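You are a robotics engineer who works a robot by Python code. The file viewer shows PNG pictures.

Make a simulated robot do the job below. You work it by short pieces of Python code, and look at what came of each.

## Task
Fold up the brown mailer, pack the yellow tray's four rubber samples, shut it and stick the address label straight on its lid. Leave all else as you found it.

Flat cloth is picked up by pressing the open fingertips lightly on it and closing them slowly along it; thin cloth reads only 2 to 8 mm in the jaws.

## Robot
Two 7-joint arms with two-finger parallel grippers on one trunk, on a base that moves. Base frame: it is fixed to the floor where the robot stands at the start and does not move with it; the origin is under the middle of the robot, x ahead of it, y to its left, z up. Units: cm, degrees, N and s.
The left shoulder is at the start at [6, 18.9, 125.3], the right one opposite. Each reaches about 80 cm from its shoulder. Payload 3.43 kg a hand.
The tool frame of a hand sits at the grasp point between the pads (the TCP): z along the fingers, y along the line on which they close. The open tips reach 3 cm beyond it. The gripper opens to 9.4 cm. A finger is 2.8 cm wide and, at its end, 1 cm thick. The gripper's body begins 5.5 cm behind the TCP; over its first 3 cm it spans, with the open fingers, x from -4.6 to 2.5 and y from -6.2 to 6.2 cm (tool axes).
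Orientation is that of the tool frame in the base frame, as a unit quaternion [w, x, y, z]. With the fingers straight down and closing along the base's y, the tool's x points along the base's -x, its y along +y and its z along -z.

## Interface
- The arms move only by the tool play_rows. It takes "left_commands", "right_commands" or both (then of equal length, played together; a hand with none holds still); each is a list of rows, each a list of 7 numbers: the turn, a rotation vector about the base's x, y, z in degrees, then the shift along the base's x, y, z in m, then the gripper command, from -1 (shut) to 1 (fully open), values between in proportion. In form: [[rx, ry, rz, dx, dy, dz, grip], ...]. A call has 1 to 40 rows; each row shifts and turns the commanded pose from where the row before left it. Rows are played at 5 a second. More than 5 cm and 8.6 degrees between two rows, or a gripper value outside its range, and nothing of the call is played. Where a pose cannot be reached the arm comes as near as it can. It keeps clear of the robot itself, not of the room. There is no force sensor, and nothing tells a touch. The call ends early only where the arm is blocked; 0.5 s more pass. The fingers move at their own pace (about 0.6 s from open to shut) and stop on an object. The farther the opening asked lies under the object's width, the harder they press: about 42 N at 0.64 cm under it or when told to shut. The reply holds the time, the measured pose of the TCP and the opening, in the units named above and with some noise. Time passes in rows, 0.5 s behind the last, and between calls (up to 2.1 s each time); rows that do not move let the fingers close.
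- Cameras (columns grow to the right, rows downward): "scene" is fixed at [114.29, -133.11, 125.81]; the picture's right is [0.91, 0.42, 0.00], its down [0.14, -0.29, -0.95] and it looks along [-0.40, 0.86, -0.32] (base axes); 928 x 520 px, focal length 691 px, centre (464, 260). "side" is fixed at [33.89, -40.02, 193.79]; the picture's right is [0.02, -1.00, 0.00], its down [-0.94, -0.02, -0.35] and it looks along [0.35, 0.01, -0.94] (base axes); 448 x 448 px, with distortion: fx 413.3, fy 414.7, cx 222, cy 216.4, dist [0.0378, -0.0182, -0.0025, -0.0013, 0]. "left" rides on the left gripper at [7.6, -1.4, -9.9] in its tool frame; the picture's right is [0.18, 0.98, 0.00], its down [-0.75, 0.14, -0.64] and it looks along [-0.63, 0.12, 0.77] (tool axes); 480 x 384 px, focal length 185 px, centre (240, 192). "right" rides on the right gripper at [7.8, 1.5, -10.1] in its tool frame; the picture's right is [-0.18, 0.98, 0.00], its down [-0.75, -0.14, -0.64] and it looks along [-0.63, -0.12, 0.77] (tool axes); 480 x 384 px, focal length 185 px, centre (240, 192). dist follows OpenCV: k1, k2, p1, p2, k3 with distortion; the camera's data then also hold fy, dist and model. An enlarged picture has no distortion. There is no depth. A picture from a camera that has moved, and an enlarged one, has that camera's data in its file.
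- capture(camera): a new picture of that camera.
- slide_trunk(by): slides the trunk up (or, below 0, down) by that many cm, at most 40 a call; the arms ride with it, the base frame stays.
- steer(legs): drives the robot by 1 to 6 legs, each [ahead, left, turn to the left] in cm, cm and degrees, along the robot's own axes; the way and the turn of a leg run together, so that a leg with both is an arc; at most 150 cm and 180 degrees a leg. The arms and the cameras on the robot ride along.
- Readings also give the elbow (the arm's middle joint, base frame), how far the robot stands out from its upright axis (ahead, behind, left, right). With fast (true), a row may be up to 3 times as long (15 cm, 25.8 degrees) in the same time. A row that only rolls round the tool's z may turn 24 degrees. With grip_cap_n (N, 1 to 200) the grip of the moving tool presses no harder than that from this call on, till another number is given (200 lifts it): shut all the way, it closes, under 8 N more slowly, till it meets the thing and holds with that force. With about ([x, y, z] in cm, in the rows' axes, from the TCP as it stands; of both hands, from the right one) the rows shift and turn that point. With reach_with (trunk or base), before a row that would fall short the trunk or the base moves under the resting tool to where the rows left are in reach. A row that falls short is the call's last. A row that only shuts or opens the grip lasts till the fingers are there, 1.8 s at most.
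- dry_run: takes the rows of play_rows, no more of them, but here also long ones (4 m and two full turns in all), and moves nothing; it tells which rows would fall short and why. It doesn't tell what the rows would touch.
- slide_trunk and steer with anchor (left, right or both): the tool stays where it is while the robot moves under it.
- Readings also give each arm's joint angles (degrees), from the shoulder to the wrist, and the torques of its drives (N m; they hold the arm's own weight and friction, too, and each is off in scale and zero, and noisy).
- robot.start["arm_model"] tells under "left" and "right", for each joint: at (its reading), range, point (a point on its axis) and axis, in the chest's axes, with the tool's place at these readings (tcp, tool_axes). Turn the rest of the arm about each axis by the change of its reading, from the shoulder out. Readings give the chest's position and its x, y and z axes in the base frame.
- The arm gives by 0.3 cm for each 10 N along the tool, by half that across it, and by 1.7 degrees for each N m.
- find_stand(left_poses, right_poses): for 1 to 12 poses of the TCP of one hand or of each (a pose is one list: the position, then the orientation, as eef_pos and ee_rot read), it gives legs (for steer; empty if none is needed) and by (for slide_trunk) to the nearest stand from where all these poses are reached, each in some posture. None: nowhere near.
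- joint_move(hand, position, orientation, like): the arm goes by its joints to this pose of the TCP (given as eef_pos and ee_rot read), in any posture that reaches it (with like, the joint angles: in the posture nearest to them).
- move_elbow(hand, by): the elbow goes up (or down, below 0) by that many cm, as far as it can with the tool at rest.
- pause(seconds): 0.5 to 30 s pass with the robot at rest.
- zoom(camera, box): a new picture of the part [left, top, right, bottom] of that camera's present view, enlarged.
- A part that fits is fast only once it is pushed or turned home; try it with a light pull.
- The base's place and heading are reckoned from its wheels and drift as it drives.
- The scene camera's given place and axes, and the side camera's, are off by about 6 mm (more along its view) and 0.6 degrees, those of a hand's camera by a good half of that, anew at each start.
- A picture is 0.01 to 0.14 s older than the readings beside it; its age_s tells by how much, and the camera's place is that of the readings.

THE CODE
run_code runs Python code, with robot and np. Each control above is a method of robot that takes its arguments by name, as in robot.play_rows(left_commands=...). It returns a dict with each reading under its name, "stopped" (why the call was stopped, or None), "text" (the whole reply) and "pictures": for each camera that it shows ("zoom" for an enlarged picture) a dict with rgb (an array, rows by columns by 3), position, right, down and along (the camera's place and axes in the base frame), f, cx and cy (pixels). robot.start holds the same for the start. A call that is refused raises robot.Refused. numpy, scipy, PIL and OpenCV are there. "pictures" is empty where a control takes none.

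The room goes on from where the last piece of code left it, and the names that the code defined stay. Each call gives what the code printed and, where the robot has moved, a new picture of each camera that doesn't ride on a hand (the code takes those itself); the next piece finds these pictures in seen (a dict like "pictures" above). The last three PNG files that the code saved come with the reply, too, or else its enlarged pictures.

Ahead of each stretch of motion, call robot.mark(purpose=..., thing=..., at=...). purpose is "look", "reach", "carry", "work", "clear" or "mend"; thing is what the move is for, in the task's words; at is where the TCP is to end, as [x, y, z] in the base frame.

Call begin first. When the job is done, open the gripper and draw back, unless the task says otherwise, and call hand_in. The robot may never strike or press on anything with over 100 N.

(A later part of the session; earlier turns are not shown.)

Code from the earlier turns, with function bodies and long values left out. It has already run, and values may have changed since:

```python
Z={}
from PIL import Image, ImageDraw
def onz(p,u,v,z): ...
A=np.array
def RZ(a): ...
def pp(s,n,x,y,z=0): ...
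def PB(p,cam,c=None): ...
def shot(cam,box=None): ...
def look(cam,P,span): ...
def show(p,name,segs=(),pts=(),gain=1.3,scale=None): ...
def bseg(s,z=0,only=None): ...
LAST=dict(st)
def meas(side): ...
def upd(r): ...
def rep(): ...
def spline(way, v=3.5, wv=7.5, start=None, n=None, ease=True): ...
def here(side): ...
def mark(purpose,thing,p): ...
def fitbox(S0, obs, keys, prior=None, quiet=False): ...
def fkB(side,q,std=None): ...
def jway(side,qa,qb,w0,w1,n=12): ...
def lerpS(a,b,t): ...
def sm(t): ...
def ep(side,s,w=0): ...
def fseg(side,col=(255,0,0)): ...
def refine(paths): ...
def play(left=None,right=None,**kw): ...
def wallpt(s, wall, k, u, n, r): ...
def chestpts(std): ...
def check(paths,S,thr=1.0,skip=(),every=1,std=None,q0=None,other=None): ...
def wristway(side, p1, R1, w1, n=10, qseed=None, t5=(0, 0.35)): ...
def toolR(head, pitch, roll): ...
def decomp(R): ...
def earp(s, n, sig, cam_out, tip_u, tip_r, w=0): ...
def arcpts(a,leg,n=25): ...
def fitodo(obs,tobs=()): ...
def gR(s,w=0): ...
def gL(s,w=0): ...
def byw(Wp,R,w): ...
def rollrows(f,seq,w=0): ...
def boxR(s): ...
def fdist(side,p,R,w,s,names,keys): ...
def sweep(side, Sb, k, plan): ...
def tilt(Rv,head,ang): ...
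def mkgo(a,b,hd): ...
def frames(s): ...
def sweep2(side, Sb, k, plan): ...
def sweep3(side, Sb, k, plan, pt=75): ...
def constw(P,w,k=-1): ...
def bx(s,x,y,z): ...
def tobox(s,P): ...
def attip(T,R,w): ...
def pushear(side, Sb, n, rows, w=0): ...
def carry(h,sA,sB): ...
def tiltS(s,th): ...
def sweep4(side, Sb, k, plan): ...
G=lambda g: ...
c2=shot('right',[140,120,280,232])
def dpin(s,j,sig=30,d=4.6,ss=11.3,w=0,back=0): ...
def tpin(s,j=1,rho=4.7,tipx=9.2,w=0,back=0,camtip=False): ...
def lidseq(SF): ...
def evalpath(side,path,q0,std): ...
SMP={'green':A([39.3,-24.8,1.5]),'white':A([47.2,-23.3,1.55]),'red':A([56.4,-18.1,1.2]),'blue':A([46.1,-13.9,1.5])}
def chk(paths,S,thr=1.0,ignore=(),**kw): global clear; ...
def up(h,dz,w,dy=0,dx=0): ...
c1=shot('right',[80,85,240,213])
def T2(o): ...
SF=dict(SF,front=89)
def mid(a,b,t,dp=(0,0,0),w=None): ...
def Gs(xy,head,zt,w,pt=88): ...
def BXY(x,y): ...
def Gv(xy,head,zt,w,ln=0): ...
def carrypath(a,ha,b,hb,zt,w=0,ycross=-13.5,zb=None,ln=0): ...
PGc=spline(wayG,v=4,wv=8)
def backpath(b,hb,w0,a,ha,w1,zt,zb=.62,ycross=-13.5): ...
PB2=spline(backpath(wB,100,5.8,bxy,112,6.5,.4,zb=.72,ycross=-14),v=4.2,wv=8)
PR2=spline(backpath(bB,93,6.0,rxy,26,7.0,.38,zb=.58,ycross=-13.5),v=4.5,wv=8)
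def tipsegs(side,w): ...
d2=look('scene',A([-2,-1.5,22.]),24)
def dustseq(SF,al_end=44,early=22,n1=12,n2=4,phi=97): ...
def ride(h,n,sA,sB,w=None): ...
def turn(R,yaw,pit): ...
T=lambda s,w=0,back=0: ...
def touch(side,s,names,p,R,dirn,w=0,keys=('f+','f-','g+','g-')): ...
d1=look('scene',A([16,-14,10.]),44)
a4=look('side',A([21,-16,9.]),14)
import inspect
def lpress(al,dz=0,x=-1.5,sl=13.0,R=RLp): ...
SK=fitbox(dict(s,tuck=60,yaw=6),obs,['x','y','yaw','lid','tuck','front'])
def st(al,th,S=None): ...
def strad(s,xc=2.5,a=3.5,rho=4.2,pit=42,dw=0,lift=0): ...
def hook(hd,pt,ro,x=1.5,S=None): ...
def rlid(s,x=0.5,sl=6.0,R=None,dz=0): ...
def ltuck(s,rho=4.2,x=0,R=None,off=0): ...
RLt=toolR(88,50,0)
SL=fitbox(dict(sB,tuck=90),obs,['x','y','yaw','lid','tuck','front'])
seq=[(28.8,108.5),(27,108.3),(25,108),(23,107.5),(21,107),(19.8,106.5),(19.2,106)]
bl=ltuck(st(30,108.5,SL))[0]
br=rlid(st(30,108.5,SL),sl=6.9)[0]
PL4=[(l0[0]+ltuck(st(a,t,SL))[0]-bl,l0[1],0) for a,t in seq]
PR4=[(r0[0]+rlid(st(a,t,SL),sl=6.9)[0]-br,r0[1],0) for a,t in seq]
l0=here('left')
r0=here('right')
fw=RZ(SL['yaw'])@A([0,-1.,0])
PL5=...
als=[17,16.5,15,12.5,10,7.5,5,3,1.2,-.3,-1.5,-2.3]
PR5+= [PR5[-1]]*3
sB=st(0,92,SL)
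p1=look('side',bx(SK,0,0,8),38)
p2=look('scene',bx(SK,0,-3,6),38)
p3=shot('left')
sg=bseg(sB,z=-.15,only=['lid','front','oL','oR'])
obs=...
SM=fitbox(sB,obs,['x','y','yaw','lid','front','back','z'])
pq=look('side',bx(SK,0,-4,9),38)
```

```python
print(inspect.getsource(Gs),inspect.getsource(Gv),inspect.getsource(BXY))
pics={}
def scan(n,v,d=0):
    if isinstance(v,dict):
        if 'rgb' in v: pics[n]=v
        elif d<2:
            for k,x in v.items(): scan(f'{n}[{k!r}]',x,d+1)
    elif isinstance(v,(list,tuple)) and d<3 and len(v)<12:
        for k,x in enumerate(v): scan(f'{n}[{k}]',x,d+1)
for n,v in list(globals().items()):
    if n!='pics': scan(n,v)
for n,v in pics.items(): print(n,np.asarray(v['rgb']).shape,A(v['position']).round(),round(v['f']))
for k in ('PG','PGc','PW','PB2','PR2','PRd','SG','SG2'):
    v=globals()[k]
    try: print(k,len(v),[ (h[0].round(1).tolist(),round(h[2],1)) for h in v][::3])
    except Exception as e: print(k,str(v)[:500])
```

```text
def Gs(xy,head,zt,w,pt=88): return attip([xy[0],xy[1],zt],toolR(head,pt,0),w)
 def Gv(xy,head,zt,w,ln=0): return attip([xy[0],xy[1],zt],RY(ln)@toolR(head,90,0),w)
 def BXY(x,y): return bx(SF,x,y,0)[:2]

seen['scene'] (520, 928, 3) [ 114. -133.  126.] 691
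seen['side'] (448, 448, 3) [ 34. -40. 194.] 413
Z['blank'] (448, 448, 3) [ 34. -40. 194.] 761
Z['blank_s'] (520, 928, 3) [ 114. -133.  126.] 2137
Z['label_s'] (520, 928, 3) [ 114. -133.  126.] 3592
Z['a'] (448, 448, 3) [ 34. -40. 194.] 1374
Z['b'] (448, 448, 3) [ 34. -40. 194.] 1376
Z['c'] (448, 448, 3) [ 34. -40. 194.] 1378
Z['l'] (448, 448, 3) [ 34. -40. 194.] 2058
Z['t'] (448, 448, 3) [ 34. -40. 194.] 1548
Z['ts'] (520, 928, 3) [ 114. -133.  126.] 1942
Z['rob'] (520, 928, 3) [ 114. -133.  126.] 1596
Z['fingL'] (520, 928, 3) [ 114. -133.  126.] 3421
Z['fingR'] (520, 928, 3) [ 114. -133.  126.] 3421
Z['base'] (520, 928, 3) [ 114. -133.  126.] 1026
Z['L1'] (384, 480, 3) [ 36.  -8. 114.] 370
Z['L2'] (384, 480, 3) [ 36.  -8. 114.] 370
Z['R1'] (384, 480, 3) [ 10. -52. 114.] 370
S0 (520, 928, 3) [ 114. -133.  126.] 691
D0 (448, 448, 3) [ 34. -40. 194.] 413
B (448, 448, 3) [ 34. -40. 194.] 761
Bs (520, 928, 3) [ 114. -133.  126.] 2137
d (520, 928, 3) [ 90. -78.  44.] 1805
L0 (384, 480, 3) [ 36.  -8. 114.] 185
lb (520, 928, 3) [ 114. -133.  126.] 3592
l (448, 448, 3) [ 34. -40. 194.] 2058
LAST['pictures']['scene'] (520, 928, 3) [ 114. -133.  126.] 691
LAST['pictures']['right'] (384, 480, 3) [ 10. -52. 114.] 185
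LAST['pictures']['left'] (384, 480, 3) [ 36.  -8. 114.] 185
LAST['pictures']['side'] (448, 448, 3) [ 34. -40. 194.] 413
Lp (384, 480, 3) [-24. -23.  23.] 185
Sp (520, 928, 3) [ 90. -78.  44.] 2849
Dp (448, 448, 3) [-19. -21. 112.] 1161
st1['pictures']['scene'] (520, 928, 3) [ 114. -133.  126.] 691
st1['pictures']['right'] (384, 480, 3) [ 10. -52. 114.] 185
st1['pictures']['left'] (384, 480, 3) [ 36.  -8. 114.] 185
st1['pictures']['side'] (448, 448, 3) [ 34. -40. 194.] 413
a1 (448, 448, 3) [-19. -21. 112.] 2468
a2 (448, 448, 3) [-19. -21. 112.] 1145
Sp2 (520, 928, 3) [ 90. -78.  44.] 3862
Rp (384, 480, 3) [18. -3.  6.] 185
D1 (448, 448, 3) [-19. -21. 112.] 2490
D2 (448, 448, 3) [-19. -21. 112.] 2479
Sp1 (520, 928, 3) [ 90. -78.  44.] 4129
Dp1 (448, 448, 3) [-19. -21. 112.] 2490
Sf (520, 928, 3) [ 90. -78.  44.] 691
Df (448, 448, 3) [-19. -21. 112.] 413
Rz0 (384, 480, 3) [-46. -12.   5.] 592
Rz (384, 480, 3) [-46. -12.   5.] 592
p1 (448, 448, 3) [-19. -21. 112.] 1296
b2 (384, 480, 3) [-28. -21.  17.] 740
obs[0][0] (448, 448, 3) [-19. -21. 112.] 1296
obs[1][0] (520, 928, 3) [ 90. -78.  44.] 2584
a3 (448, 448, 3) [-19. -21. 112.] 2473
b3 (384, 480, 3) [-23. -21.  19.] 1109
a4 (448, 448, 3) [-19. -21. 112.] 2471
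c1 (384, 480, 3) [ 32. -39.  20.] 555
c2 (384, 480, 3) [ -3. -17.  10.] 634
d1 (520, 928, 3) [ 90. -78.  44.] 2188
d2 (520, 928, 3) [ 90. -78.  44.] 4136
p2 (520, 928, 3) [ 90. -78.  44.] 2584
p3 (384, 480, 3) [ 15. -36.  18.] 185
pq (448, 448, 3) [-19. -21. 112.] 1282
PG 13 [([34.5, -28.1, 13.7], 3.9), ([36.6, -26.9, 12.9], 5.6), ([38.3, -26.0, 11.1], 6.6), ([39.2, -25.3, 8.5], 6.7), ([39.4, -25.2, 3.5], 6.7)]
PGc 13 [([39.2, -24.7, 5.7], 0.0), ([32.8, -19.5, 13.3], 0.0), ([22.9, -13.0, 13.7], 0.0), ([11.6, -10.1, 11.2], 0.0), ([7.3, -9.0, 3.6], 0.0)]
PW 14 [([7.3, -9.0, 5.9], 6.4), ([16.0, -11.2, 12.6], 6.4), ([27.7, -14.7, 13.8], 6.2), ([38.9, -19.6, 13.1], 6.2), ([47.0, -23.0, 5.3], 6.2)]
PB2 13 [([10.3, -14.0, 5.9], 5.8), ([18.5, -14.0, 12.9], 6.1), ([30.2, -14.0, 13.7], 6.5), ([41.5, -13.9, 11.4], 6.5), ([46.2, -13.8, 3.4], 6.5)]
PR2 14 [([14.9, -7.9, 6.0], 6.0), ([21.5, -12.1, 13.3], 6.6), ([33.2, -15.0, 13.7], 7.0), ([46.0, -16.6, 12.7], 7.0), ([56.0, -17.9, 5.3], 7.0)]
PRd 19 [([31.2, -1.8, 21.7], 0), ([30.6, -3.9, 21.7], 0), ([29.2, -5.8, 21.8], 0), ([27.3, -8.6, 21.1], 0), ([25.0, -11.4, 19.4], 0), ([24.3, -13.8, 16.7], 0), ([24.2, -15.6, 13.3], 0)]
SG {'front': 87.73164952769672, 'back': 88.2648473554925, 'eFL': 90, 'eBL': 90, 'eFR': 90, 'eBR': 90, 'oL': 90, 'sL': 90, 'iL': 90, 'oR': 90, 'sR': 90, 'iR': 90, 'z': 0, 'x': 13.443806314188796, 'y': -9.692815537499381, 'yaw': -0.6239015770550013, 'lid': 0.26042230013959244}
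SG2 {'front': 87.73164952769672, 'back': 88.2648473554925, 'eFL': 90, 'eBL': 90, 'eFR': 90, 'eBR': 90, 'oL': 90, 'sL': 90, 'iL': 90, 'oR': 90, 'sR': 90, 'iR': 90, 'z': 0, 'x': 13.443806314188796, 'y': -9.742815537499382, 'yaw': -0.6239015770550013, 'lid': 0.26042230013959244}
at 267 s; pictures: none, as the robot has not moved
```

```python
print({k:SF[k] for k in('x','y','yaw')})
for n,P in (('green',PGc[-1]),('white',PB2[0]),('blue',PR2[0])): print(n,tobox(SF,P[0]+3*P[1][:,2]).round(2),A(decomp(P[1])).round(),P[2])
def im(p,g=1.4): return Image.fromarray(np.clip(np.asarray(p['rgb']).astype(float)*g,0,255).astype(np.uint8))
W_=Image.new('RGB',(1408,900)); W_.paste(im(Z['t']),(0,0)); W_.paste(im(a4),(448,0)); W_.paste(im(c1),(900,0)); W_.paste(im(c2),(928,450)); W_.paste(im(d1).resize((800,448)),(0,450)); W_.save('z0.png')
im(Z['ts']).save('z1.png'); im(d2).save('z2.png')
```

```text
{'x': 13.5, 'y': -10, 'yaw': 0}
code54:7: RuntimeWarning: invalid value encountered in arcsin
  z=R[:,2]; h=np.degrees(np.arctan2(z[1],z[0])); pt=np.degrees(np.arcsin(-z[2])); Q=toolR(h,pt,0).T@R; return h,pt,np.degrees(np.arctan2(Q[1,0],Q[0,0]))
green [-6.2   1.    0.62] [140.  nan  nan] 0.0
white [-3.2  -4.    2.88] [100.  90.   0.] 5.8
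blue [1.4  2.1  2.96] [93. nan nan] 6.0
at 267 s; pictures: z0.png, z1.png, z2.png
```

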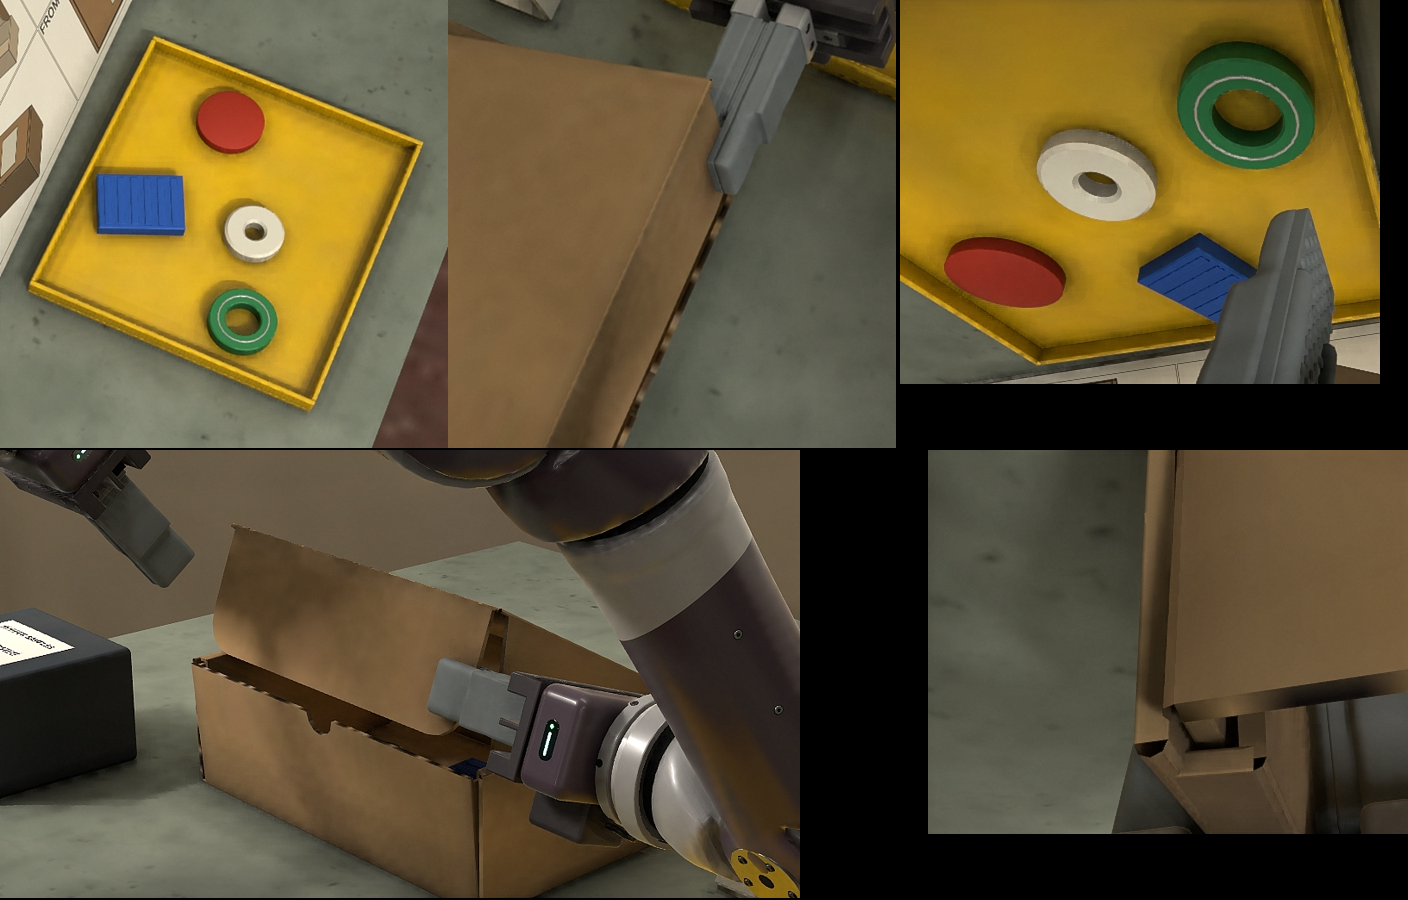

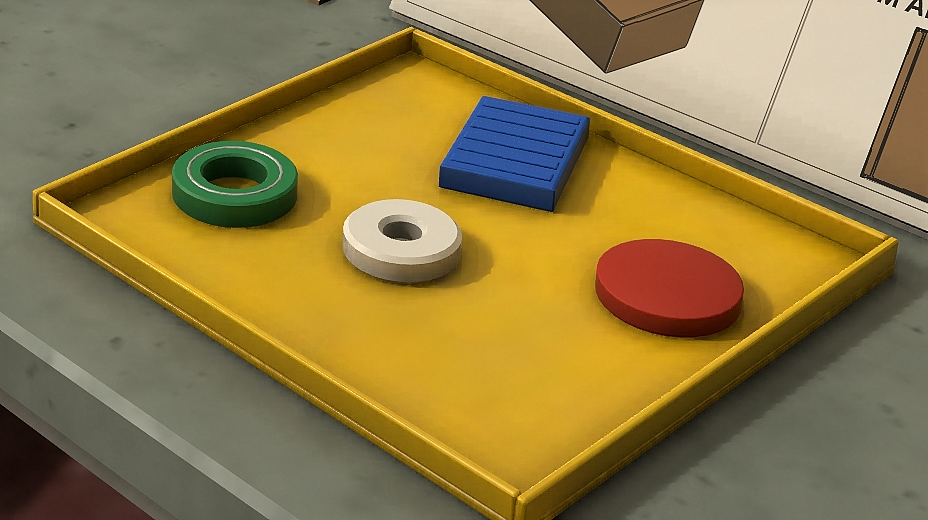

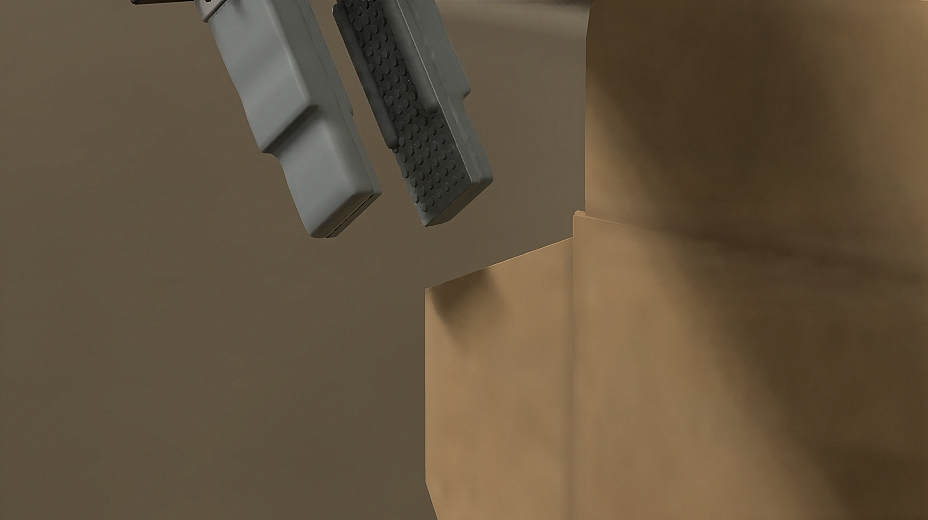

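```python
SM=dict(SM,z=0,tuck=92)
def llid(s,x=-1.5,sl=14.0,R=None,dz=0):
    R=RLt if R is None else R; n=-frames(s)['lid'][0][:,2]
    C=A([[a,b,3] for a in(-1.4,1.4) for b in(-1,1)])@R.T; c=C[np.argmin(C@n)]
    return (pp(s,'lid',x,15.95+sl,-.15)-c+A([0,0,dz]),R,0)
l0=here('left'); hT=llid(SM); print(l0[0],hT[0])
PL6=spline([l0,(hT[0]+A([0,-2.2,2.3]),RLt,0),(hT[0]+A([0,0,.6]),RLt,0)],v=2.2)+[llid(SM,dz=d) for d in(.2,0,-.2,-.4,-.6,-.6)]
chk({'left':PL6},SM,.8,ignore=('tuck',))
mark('work','lid of the mailer',PL6[-1][0])
r=play(left=PL6); rep()
p1=look('side',bx(SK,0,0,8),38); p2=look('scene',bx(SK,0,-3,6),38)
show(p1,'z0.png'); show(p2,'z1.png'); show(look('scene',bx(SM,11,-8,8),10),'z2.png')
```

```text
[ 14.19 -22.84  14.8 ] [ 12.94 -15.95  11.83]
4 [('left', {'lid:f-': 0.6})]
5 [('left', {'lid:f-': 0.2})]
6 [('left', {'lid:f-': -0.0})]
7 [('left', {'lid:f-': -0.2})]
8 [('left', {'lid:f-': -0.3})]
9 [('left', {'lid:f-': -0.4})]
n 11 end q {'left': [-36.0, 34.0, 35.0, 106.0, 38.0, -35.0, -6.0]}
left tcp [ 12.76 -15.93  11.77] err [-0.18  0.01  0.54] rot err [ 0.6 -0.2 -0. ] w 0.0 q [-35.  38.  26. 112.  36. -38.  -3.] tq [-2.17 -5.52 -1.46  0.22  0.02  1.7  -0.04]
right tcp [16.21 -9.02 11.43] err [-0.11 -0.06  0.41] rot err [0.5 0.3 0.4] w 0.01 q [  -2.   28.   80.   30. -116.  -50. -116.] tq [-0.03 -8.77 -5.5  -1.77 -0.48  0.07  0.05]
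t 268.9 stand [ 13.47 -60.41  90.05  37.72]
at 269 s; pictures: scene, side, z0.png, z1.png, z2.png
```

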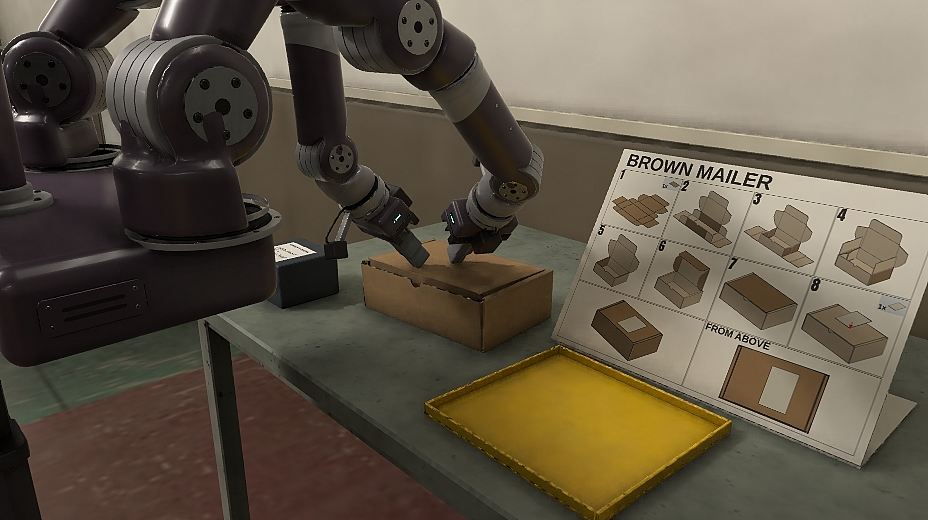

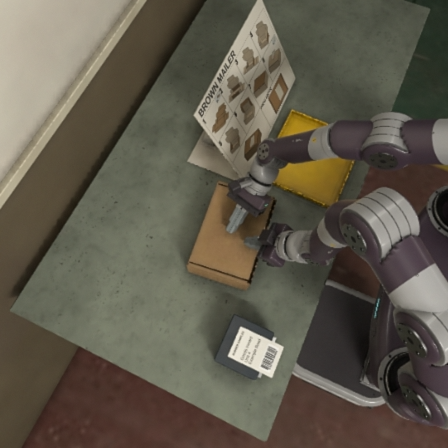

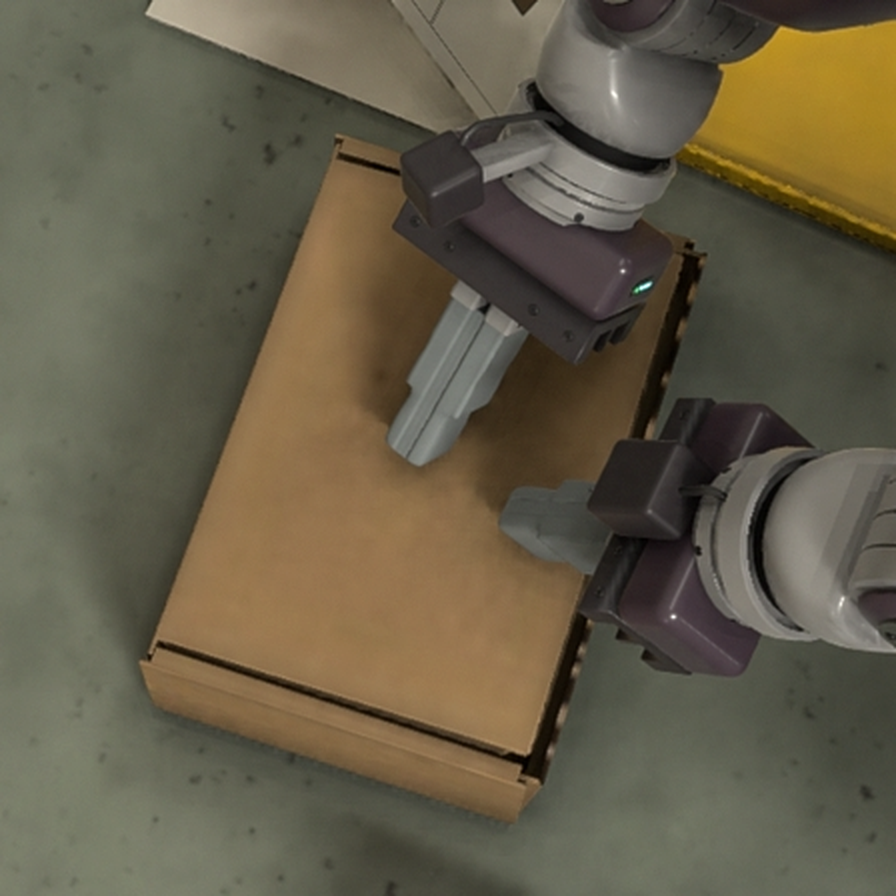

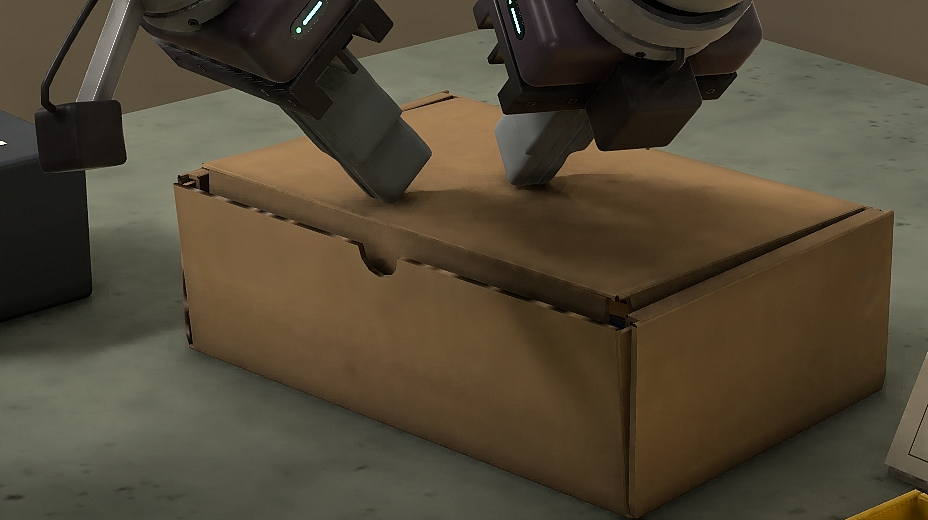

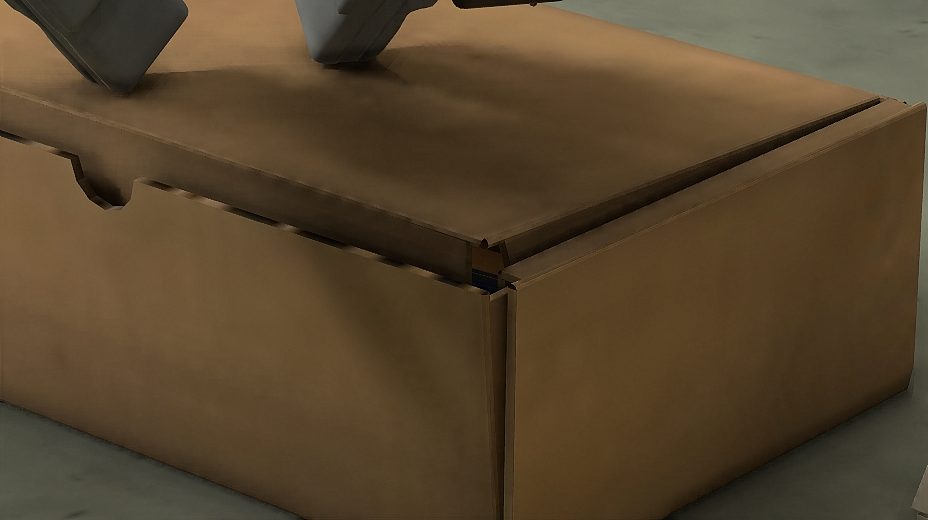

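```python
l0=here('left'); r0=here('right')
PL7=[(l0[0]+A([0,0,.7]),l0[1],0),(l0[0]+A([0,-.6,1.8]),l0[1],0),(l0[0]+A([0,-2.2,2.8]),l0[1],0),(l0[0]+A([0,-3.5,3.0]),l0[1],0)]
PR7=[(r0[0]+A([0,0,.3]),r0[1],0),(r0[0]+A([0,0,.8]),r0[1],0),(r0[0]+A([.5,0,1.6]),r0[1],0),(r0[0]+A([1.0,0,2.2]),r0[1],0)]
mark('clear','lid of the mailer',PL7[-1][0])
r=play(left=PL7,right=PR7); rep()
p1=look('side',bx(SK,0,0,8),38); p2=look('scene',bx(SK,0,-3,6),38)
show(p1,'z0.png'); show(p2,'z1.png'); pc=look('scene',bx(SM,11,-8,8),10); show(pc,'z2.png')
```

```text
left tcp [ 12.87 -19.42  14.03] err [-0.07  0.03 -0.2 ] rot err [-0.2 -0.1 -0.1] w 0.0 q [-39.  31.  27. 120.  38. -38.  -2.] tq [ -0.2  -11.48  -6.46  -2.24   0.22  -0.94  -0.17]
right tcp [17.45 -8.85 13.39] err [0.13 0.12 0.17] rot err [0.1 0.1 0.4] w 0.01 q [  -1.   24.   80.   32. -118.  -51. -115.] tq [  0.27 -12.37  -9.13  -3.74   0.5   -0.59  -0.04]
t 270.2 stand [ 13.55 -60.06  90.04  37.73]
at 270 s; pictures: scene, side, z0.png, z1.png, z2.png
```

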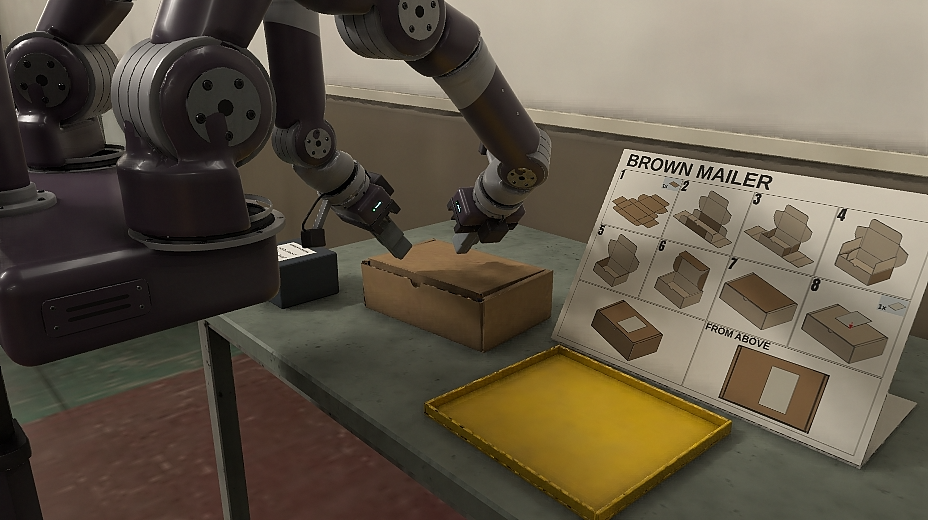

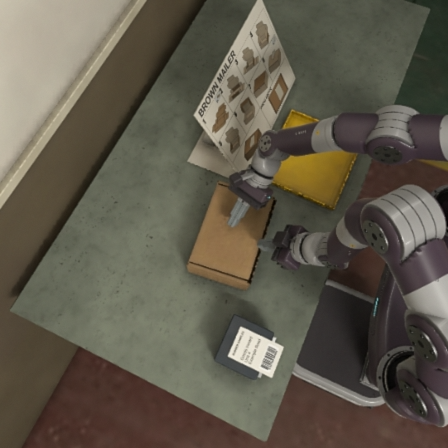

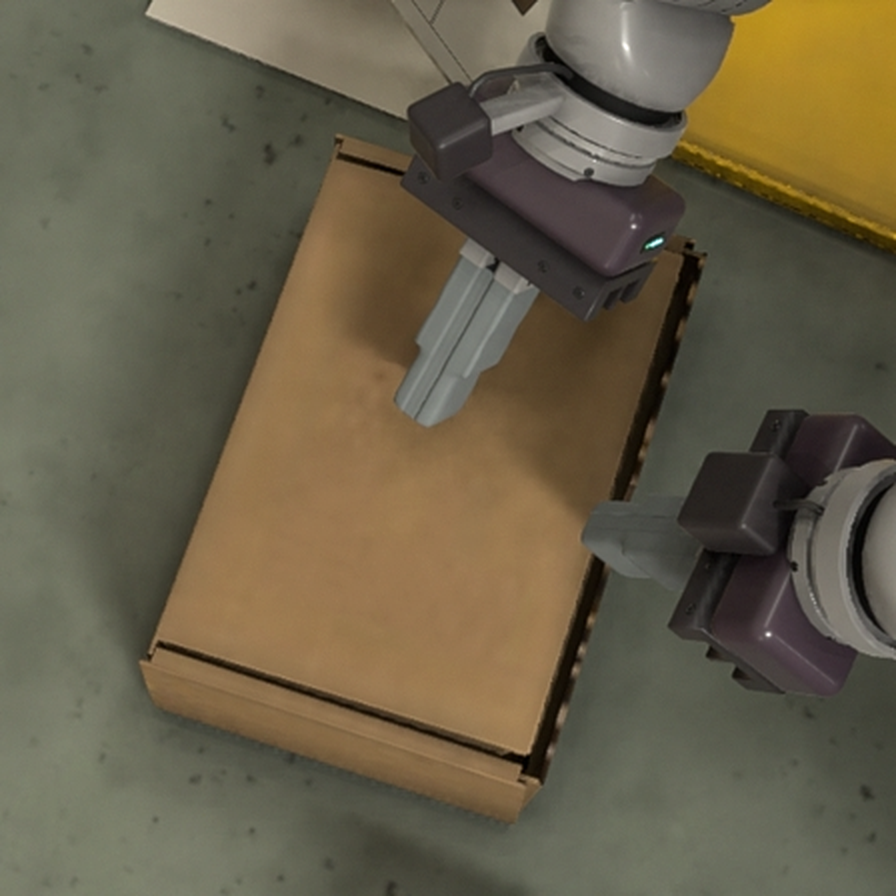

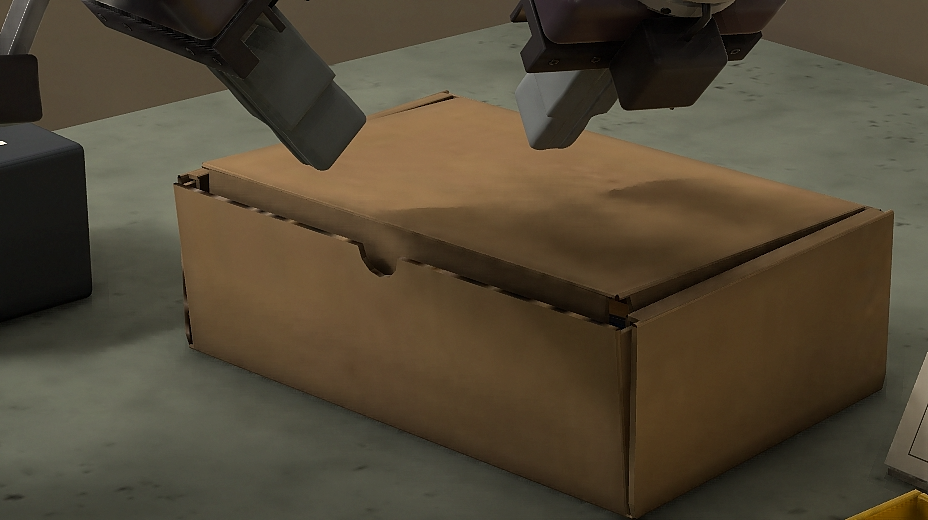

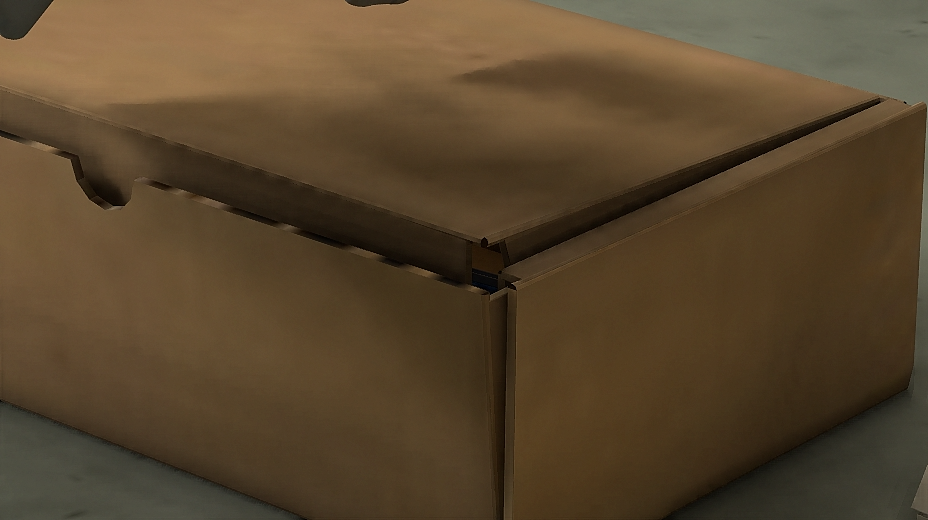

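```python
import cv2
def grab(n=4): return [look('scene',bx(SM,11,-8,8),10) for _ in range(n)]
def avg(L): return np.mean([np.asarray(p['rgb']).astype(np.float32).mean(2) for p in L],0)
g0=avg(grab())
r=upd(robot.pause(seconds=4)); g1=avg(grab())
def shift(a,b,box):
    l,t,rr,bb=box; M=np.eye(2,3,dtype=np.float32)
    cc,M=cv2.findTransformECC(a[t:bb,l:rr].astype(np.float32),b[t:bb,l:rr].astype(np.float32),M,cv2.MOTION_TRANSLATION); return M[:,2].round(2)
print('lid corner',shift(g0,g1,(440,215,530,256)),'wall corner',shift(g0,g1,(470,275,540,330)),'px/cm',pc['f']/np.linalg.norm(bx(SM,11,-8,8)-pc['position']))
print(LAST['clock'])
```

```text
lid corner [-0.04  0.03] wall corner [-0.06  0.02] px/cm 43.0474672114634
274.2
at 274 s; pictures: scene, side, 706_zoom.png, 708_zoom.png, 710_zoom.png
```

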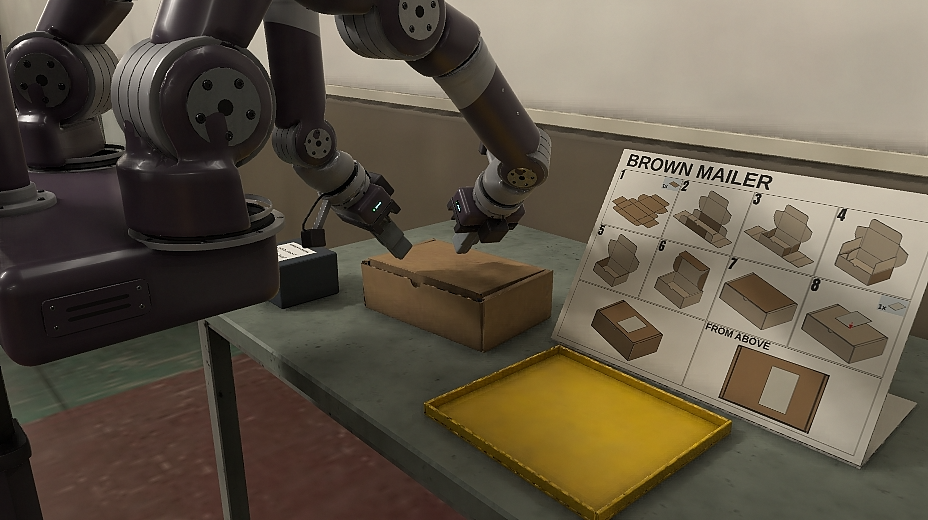

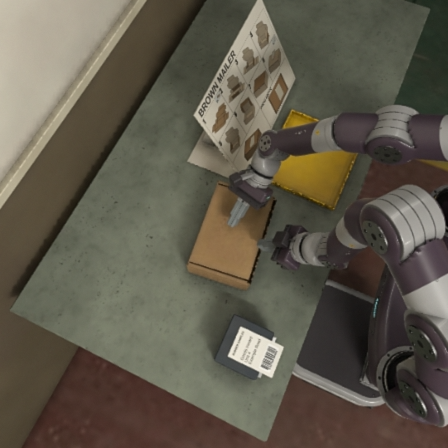

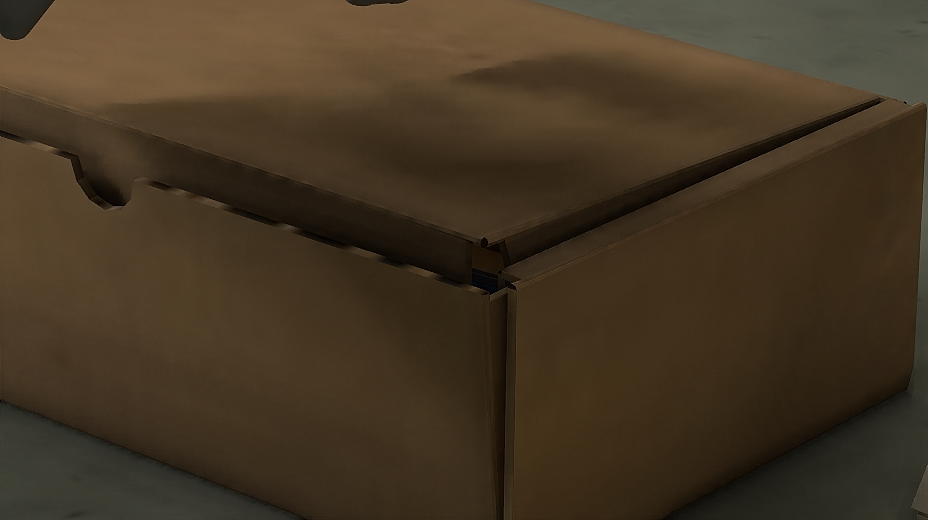

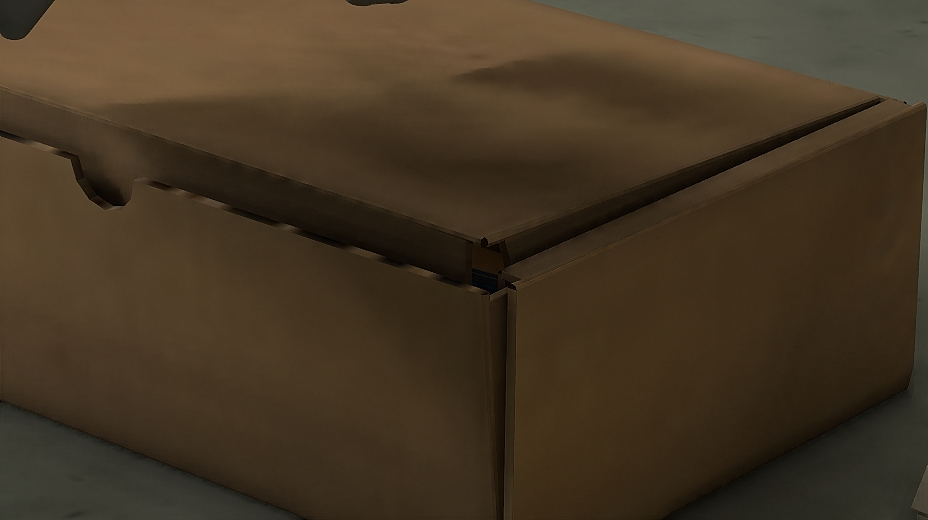

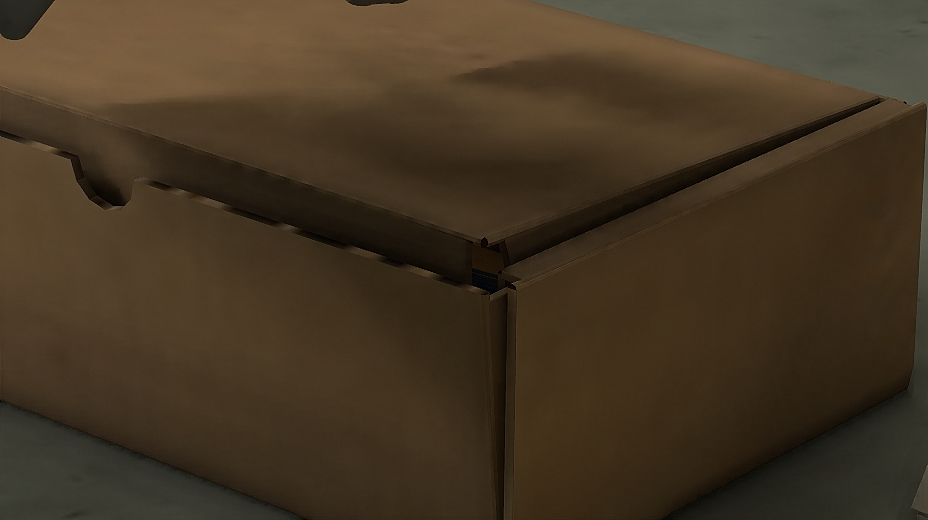

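```python
# rebuild the left camera as it stood at 258 s from its present mount
pl=shot('left'); p,R=meas('left'); off=R.T@(pl['position']-p); ax={k:R.T@pl[k] for k in('right','down','along')}
R2=toolR(88,50,0); pv=dict(pl,position=A([16.04,-23.16,17.13])+R2@off,**{k:R2@v for k,v in ax.items()})
Sx=dict(SK,y=SK['y']-.15)
for n,(u,v),z in (('front top L',(724,249),7.86),('front top R',(266,199),7.86),('blue a',(457,243),1.5),('blue b',(514,248),1.5),('green far',(577,239),1.5)):
    print(n,tobox(Sx,onz(pv,u/2,v/2,z)).round(2))
ts=PB(Z['ts'],'scene') if A(Z['ts']['position'])[2]>100 else Z['ts']
I=im(Z['ts'],1.3); W_=Image.new('RGB',(1500,1000))
W_.paste(I.crop((330,185,480,300)).resize((750,575),Image.LANCZOS),(0,0)); W_.paste(I.crop((590,230,750,345)).resize((750,539),Image.LANCZOS),(750,0)); W_.paste(I.crop((160,135,310,235)).resize((600,400),Image.LANCZOS),(0,590)); W_.save('z0.png')
for n,P in SMP.items():
    d=P-ts['position']; print(n,'cm/px',(d@ts['along'])/ts['f'],'elev',np.degrees(np.arcsin(-d[2]/np.linalg.norm(d))))
import glob,os; print(os.getcwd(),sorted(glob.glob('*'))[:40],len(glob.glob('*')))
```

```text
front top L [-12.24  -8.17   7.86]
front top R [12.65 -8.22  7.86]
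blue a [3.77 4.78 1.5 ]
blue b [-1.48  4.58  1.5 ]
green far [-6.59  2.15  1.5 ]
green cm/px 0.04285740658610268 elev 29.743980089076516
white cm/px 0.04055117164372941 elev 31.12148493951894
red cm/px 0.03908968072457726 elev 31.615725590161734
blue cm/px 0.044097972209203695 elev 28.392529653844317
/workdir/runs/start0 ['now.json', 'pics', 'printed.txt', 'z0.png', 'z1.png', 'z2.png', 'z3.png'] 7
at 274 s; pictures: z0.png
```

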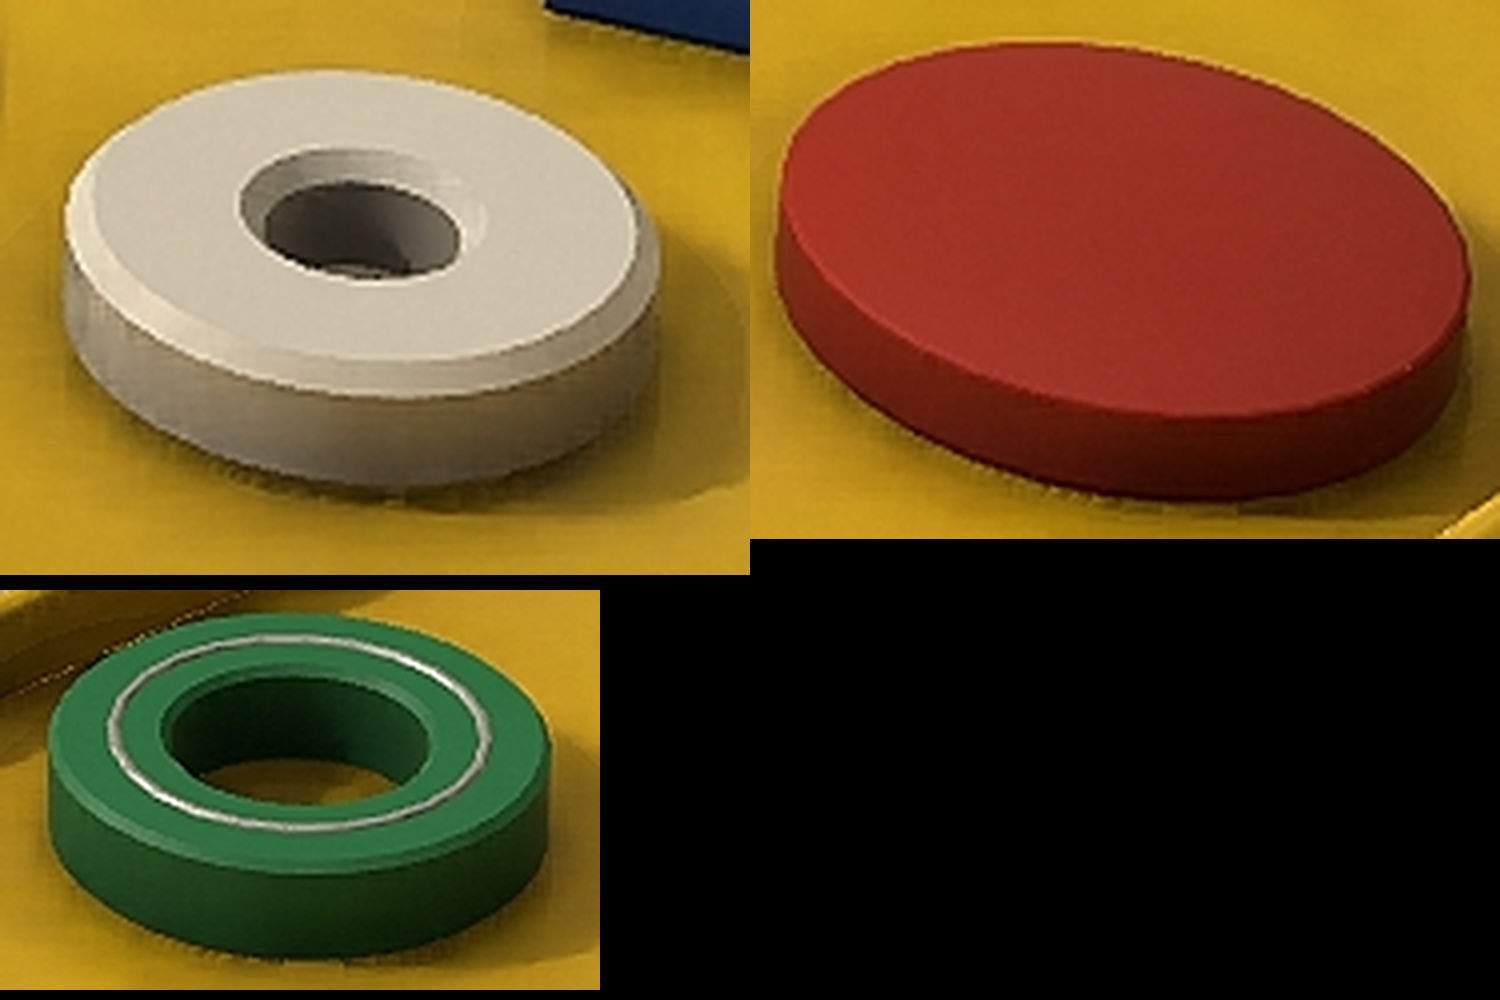

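```python
fs=sorted(glob.glob('pics/*side*.png'),key=lambda f:int(os.path.basename(f).split('_')[0]) if os.path.basename(f).split('_')[0].isdigit() else 0)
print(len(fs),fs[-5:])
sel=fs[-100:]
# keep the full side views in which the blue pad shows inside the box
keep=[]
for f in sel:
    a=np.asarray(Image.open(f).convert('RGB')).astype(int)
    if a.shape[:2]!=(448,448): continue
    c=a[185:300,180:285]; b=((c[...,2]>c[...,0]+35)&(c[...,2]>c[...,1]+15)).sum(); rd=((c[...,0]>2.2*c[...,1])&(c[...,0]>70)).sum()
    if b+rd>10: keep.append((f,b,rd))
print(keep)
```

```text
202 ['pics/679_side.png', 'pics/685_side.png', 'pics/687_side.png', 'pics/693_side.png', 'pics/711_side.png']
[('pics/499_side.png', np.int64(96), np.int64(0)), ('pics/501_side.png', np.int64(96), np.int64(0)), ('pics/505_side.png', np.int64(408), np.int64(0)), ('pics/509_side.png', np.int64(407), np.int64(0)), ('pics/513_side.png', np.int64(408), np.int64(0)), ('pics/515_side.png', np.int64(409), np.int64(0)), ('pics/518_side.png', np.int64(412), np.int64(216)), ('pics/523_side.png', np.int64(409), np.int64(213)), ('pics/528_side.png', np.int64(412), np.int64(213)), ('pics/531_side.png', np.int64(412), np.int64(216)), ('pics/536_side.png', np.int64(415), np.int64(205)), ('pics/538_side.png', np.int64(416), np.int64(202)), ('pics/542_side.png', np.int64(412), np.int64(204)), ('pics/544_side.png', np.int64(412), np.int64(205))]
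at 274 s; pictures: none, as the robot has not moved
```

```python
allf=[f for f in fs if 515<=int(os.path.basename(f).split('_')[0])<=640]; print([os.path.basename(f) for f in allf])
pick=['pics/518_side.png','pics/531_side.png','pics/544_side.png']+[f for f in allf if int(os.path.basename(f).split('_')[0])>544][:15:2][:5]
W_=Image.new('RGB',(1680,1040))
for i,f in enumerate(pick):
    a=Image.open(f).convert('RGB').crop((175,175,290,305)).resize((420,475),Image.LANCZOS); a=Image.fromarray(np.clip(np.asarray(a)*1.6,0,255).astype(np.uint8)); ImageDraw.Draw(a).text((5,5),f); W_.paste(a,((i%4)*420,(i//4)*520))
W_.save('z0.png')
```

```text
['515_side.png', '518_side.png', '523_side.png', '528_side.png', '531_side.png', '536_side.png', '538_side.png', '542_side.png', '544_side.png', '548_side.png', '551_side.png', '554_side.png', '556_side.png', '559_side.png', '561_side.png', '566_side.png', '568_side.png', '574_side.png', '576_side.png', '578_side.png', '580_side.png', '585_side.png', '587_side.png', '588_side.png', '591_side.png', '594_side.png', '597_side.png', '599_side.png', '600_side.png', '606_side.png', '611_side.png', '613_side.png', '615_side.png', '620_side.png', '623_side.png', '628_side.png', '631_side.png', '633_side.png', '635_side.png', '640_side.png']
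at 274 s; pictures: z0.png
```

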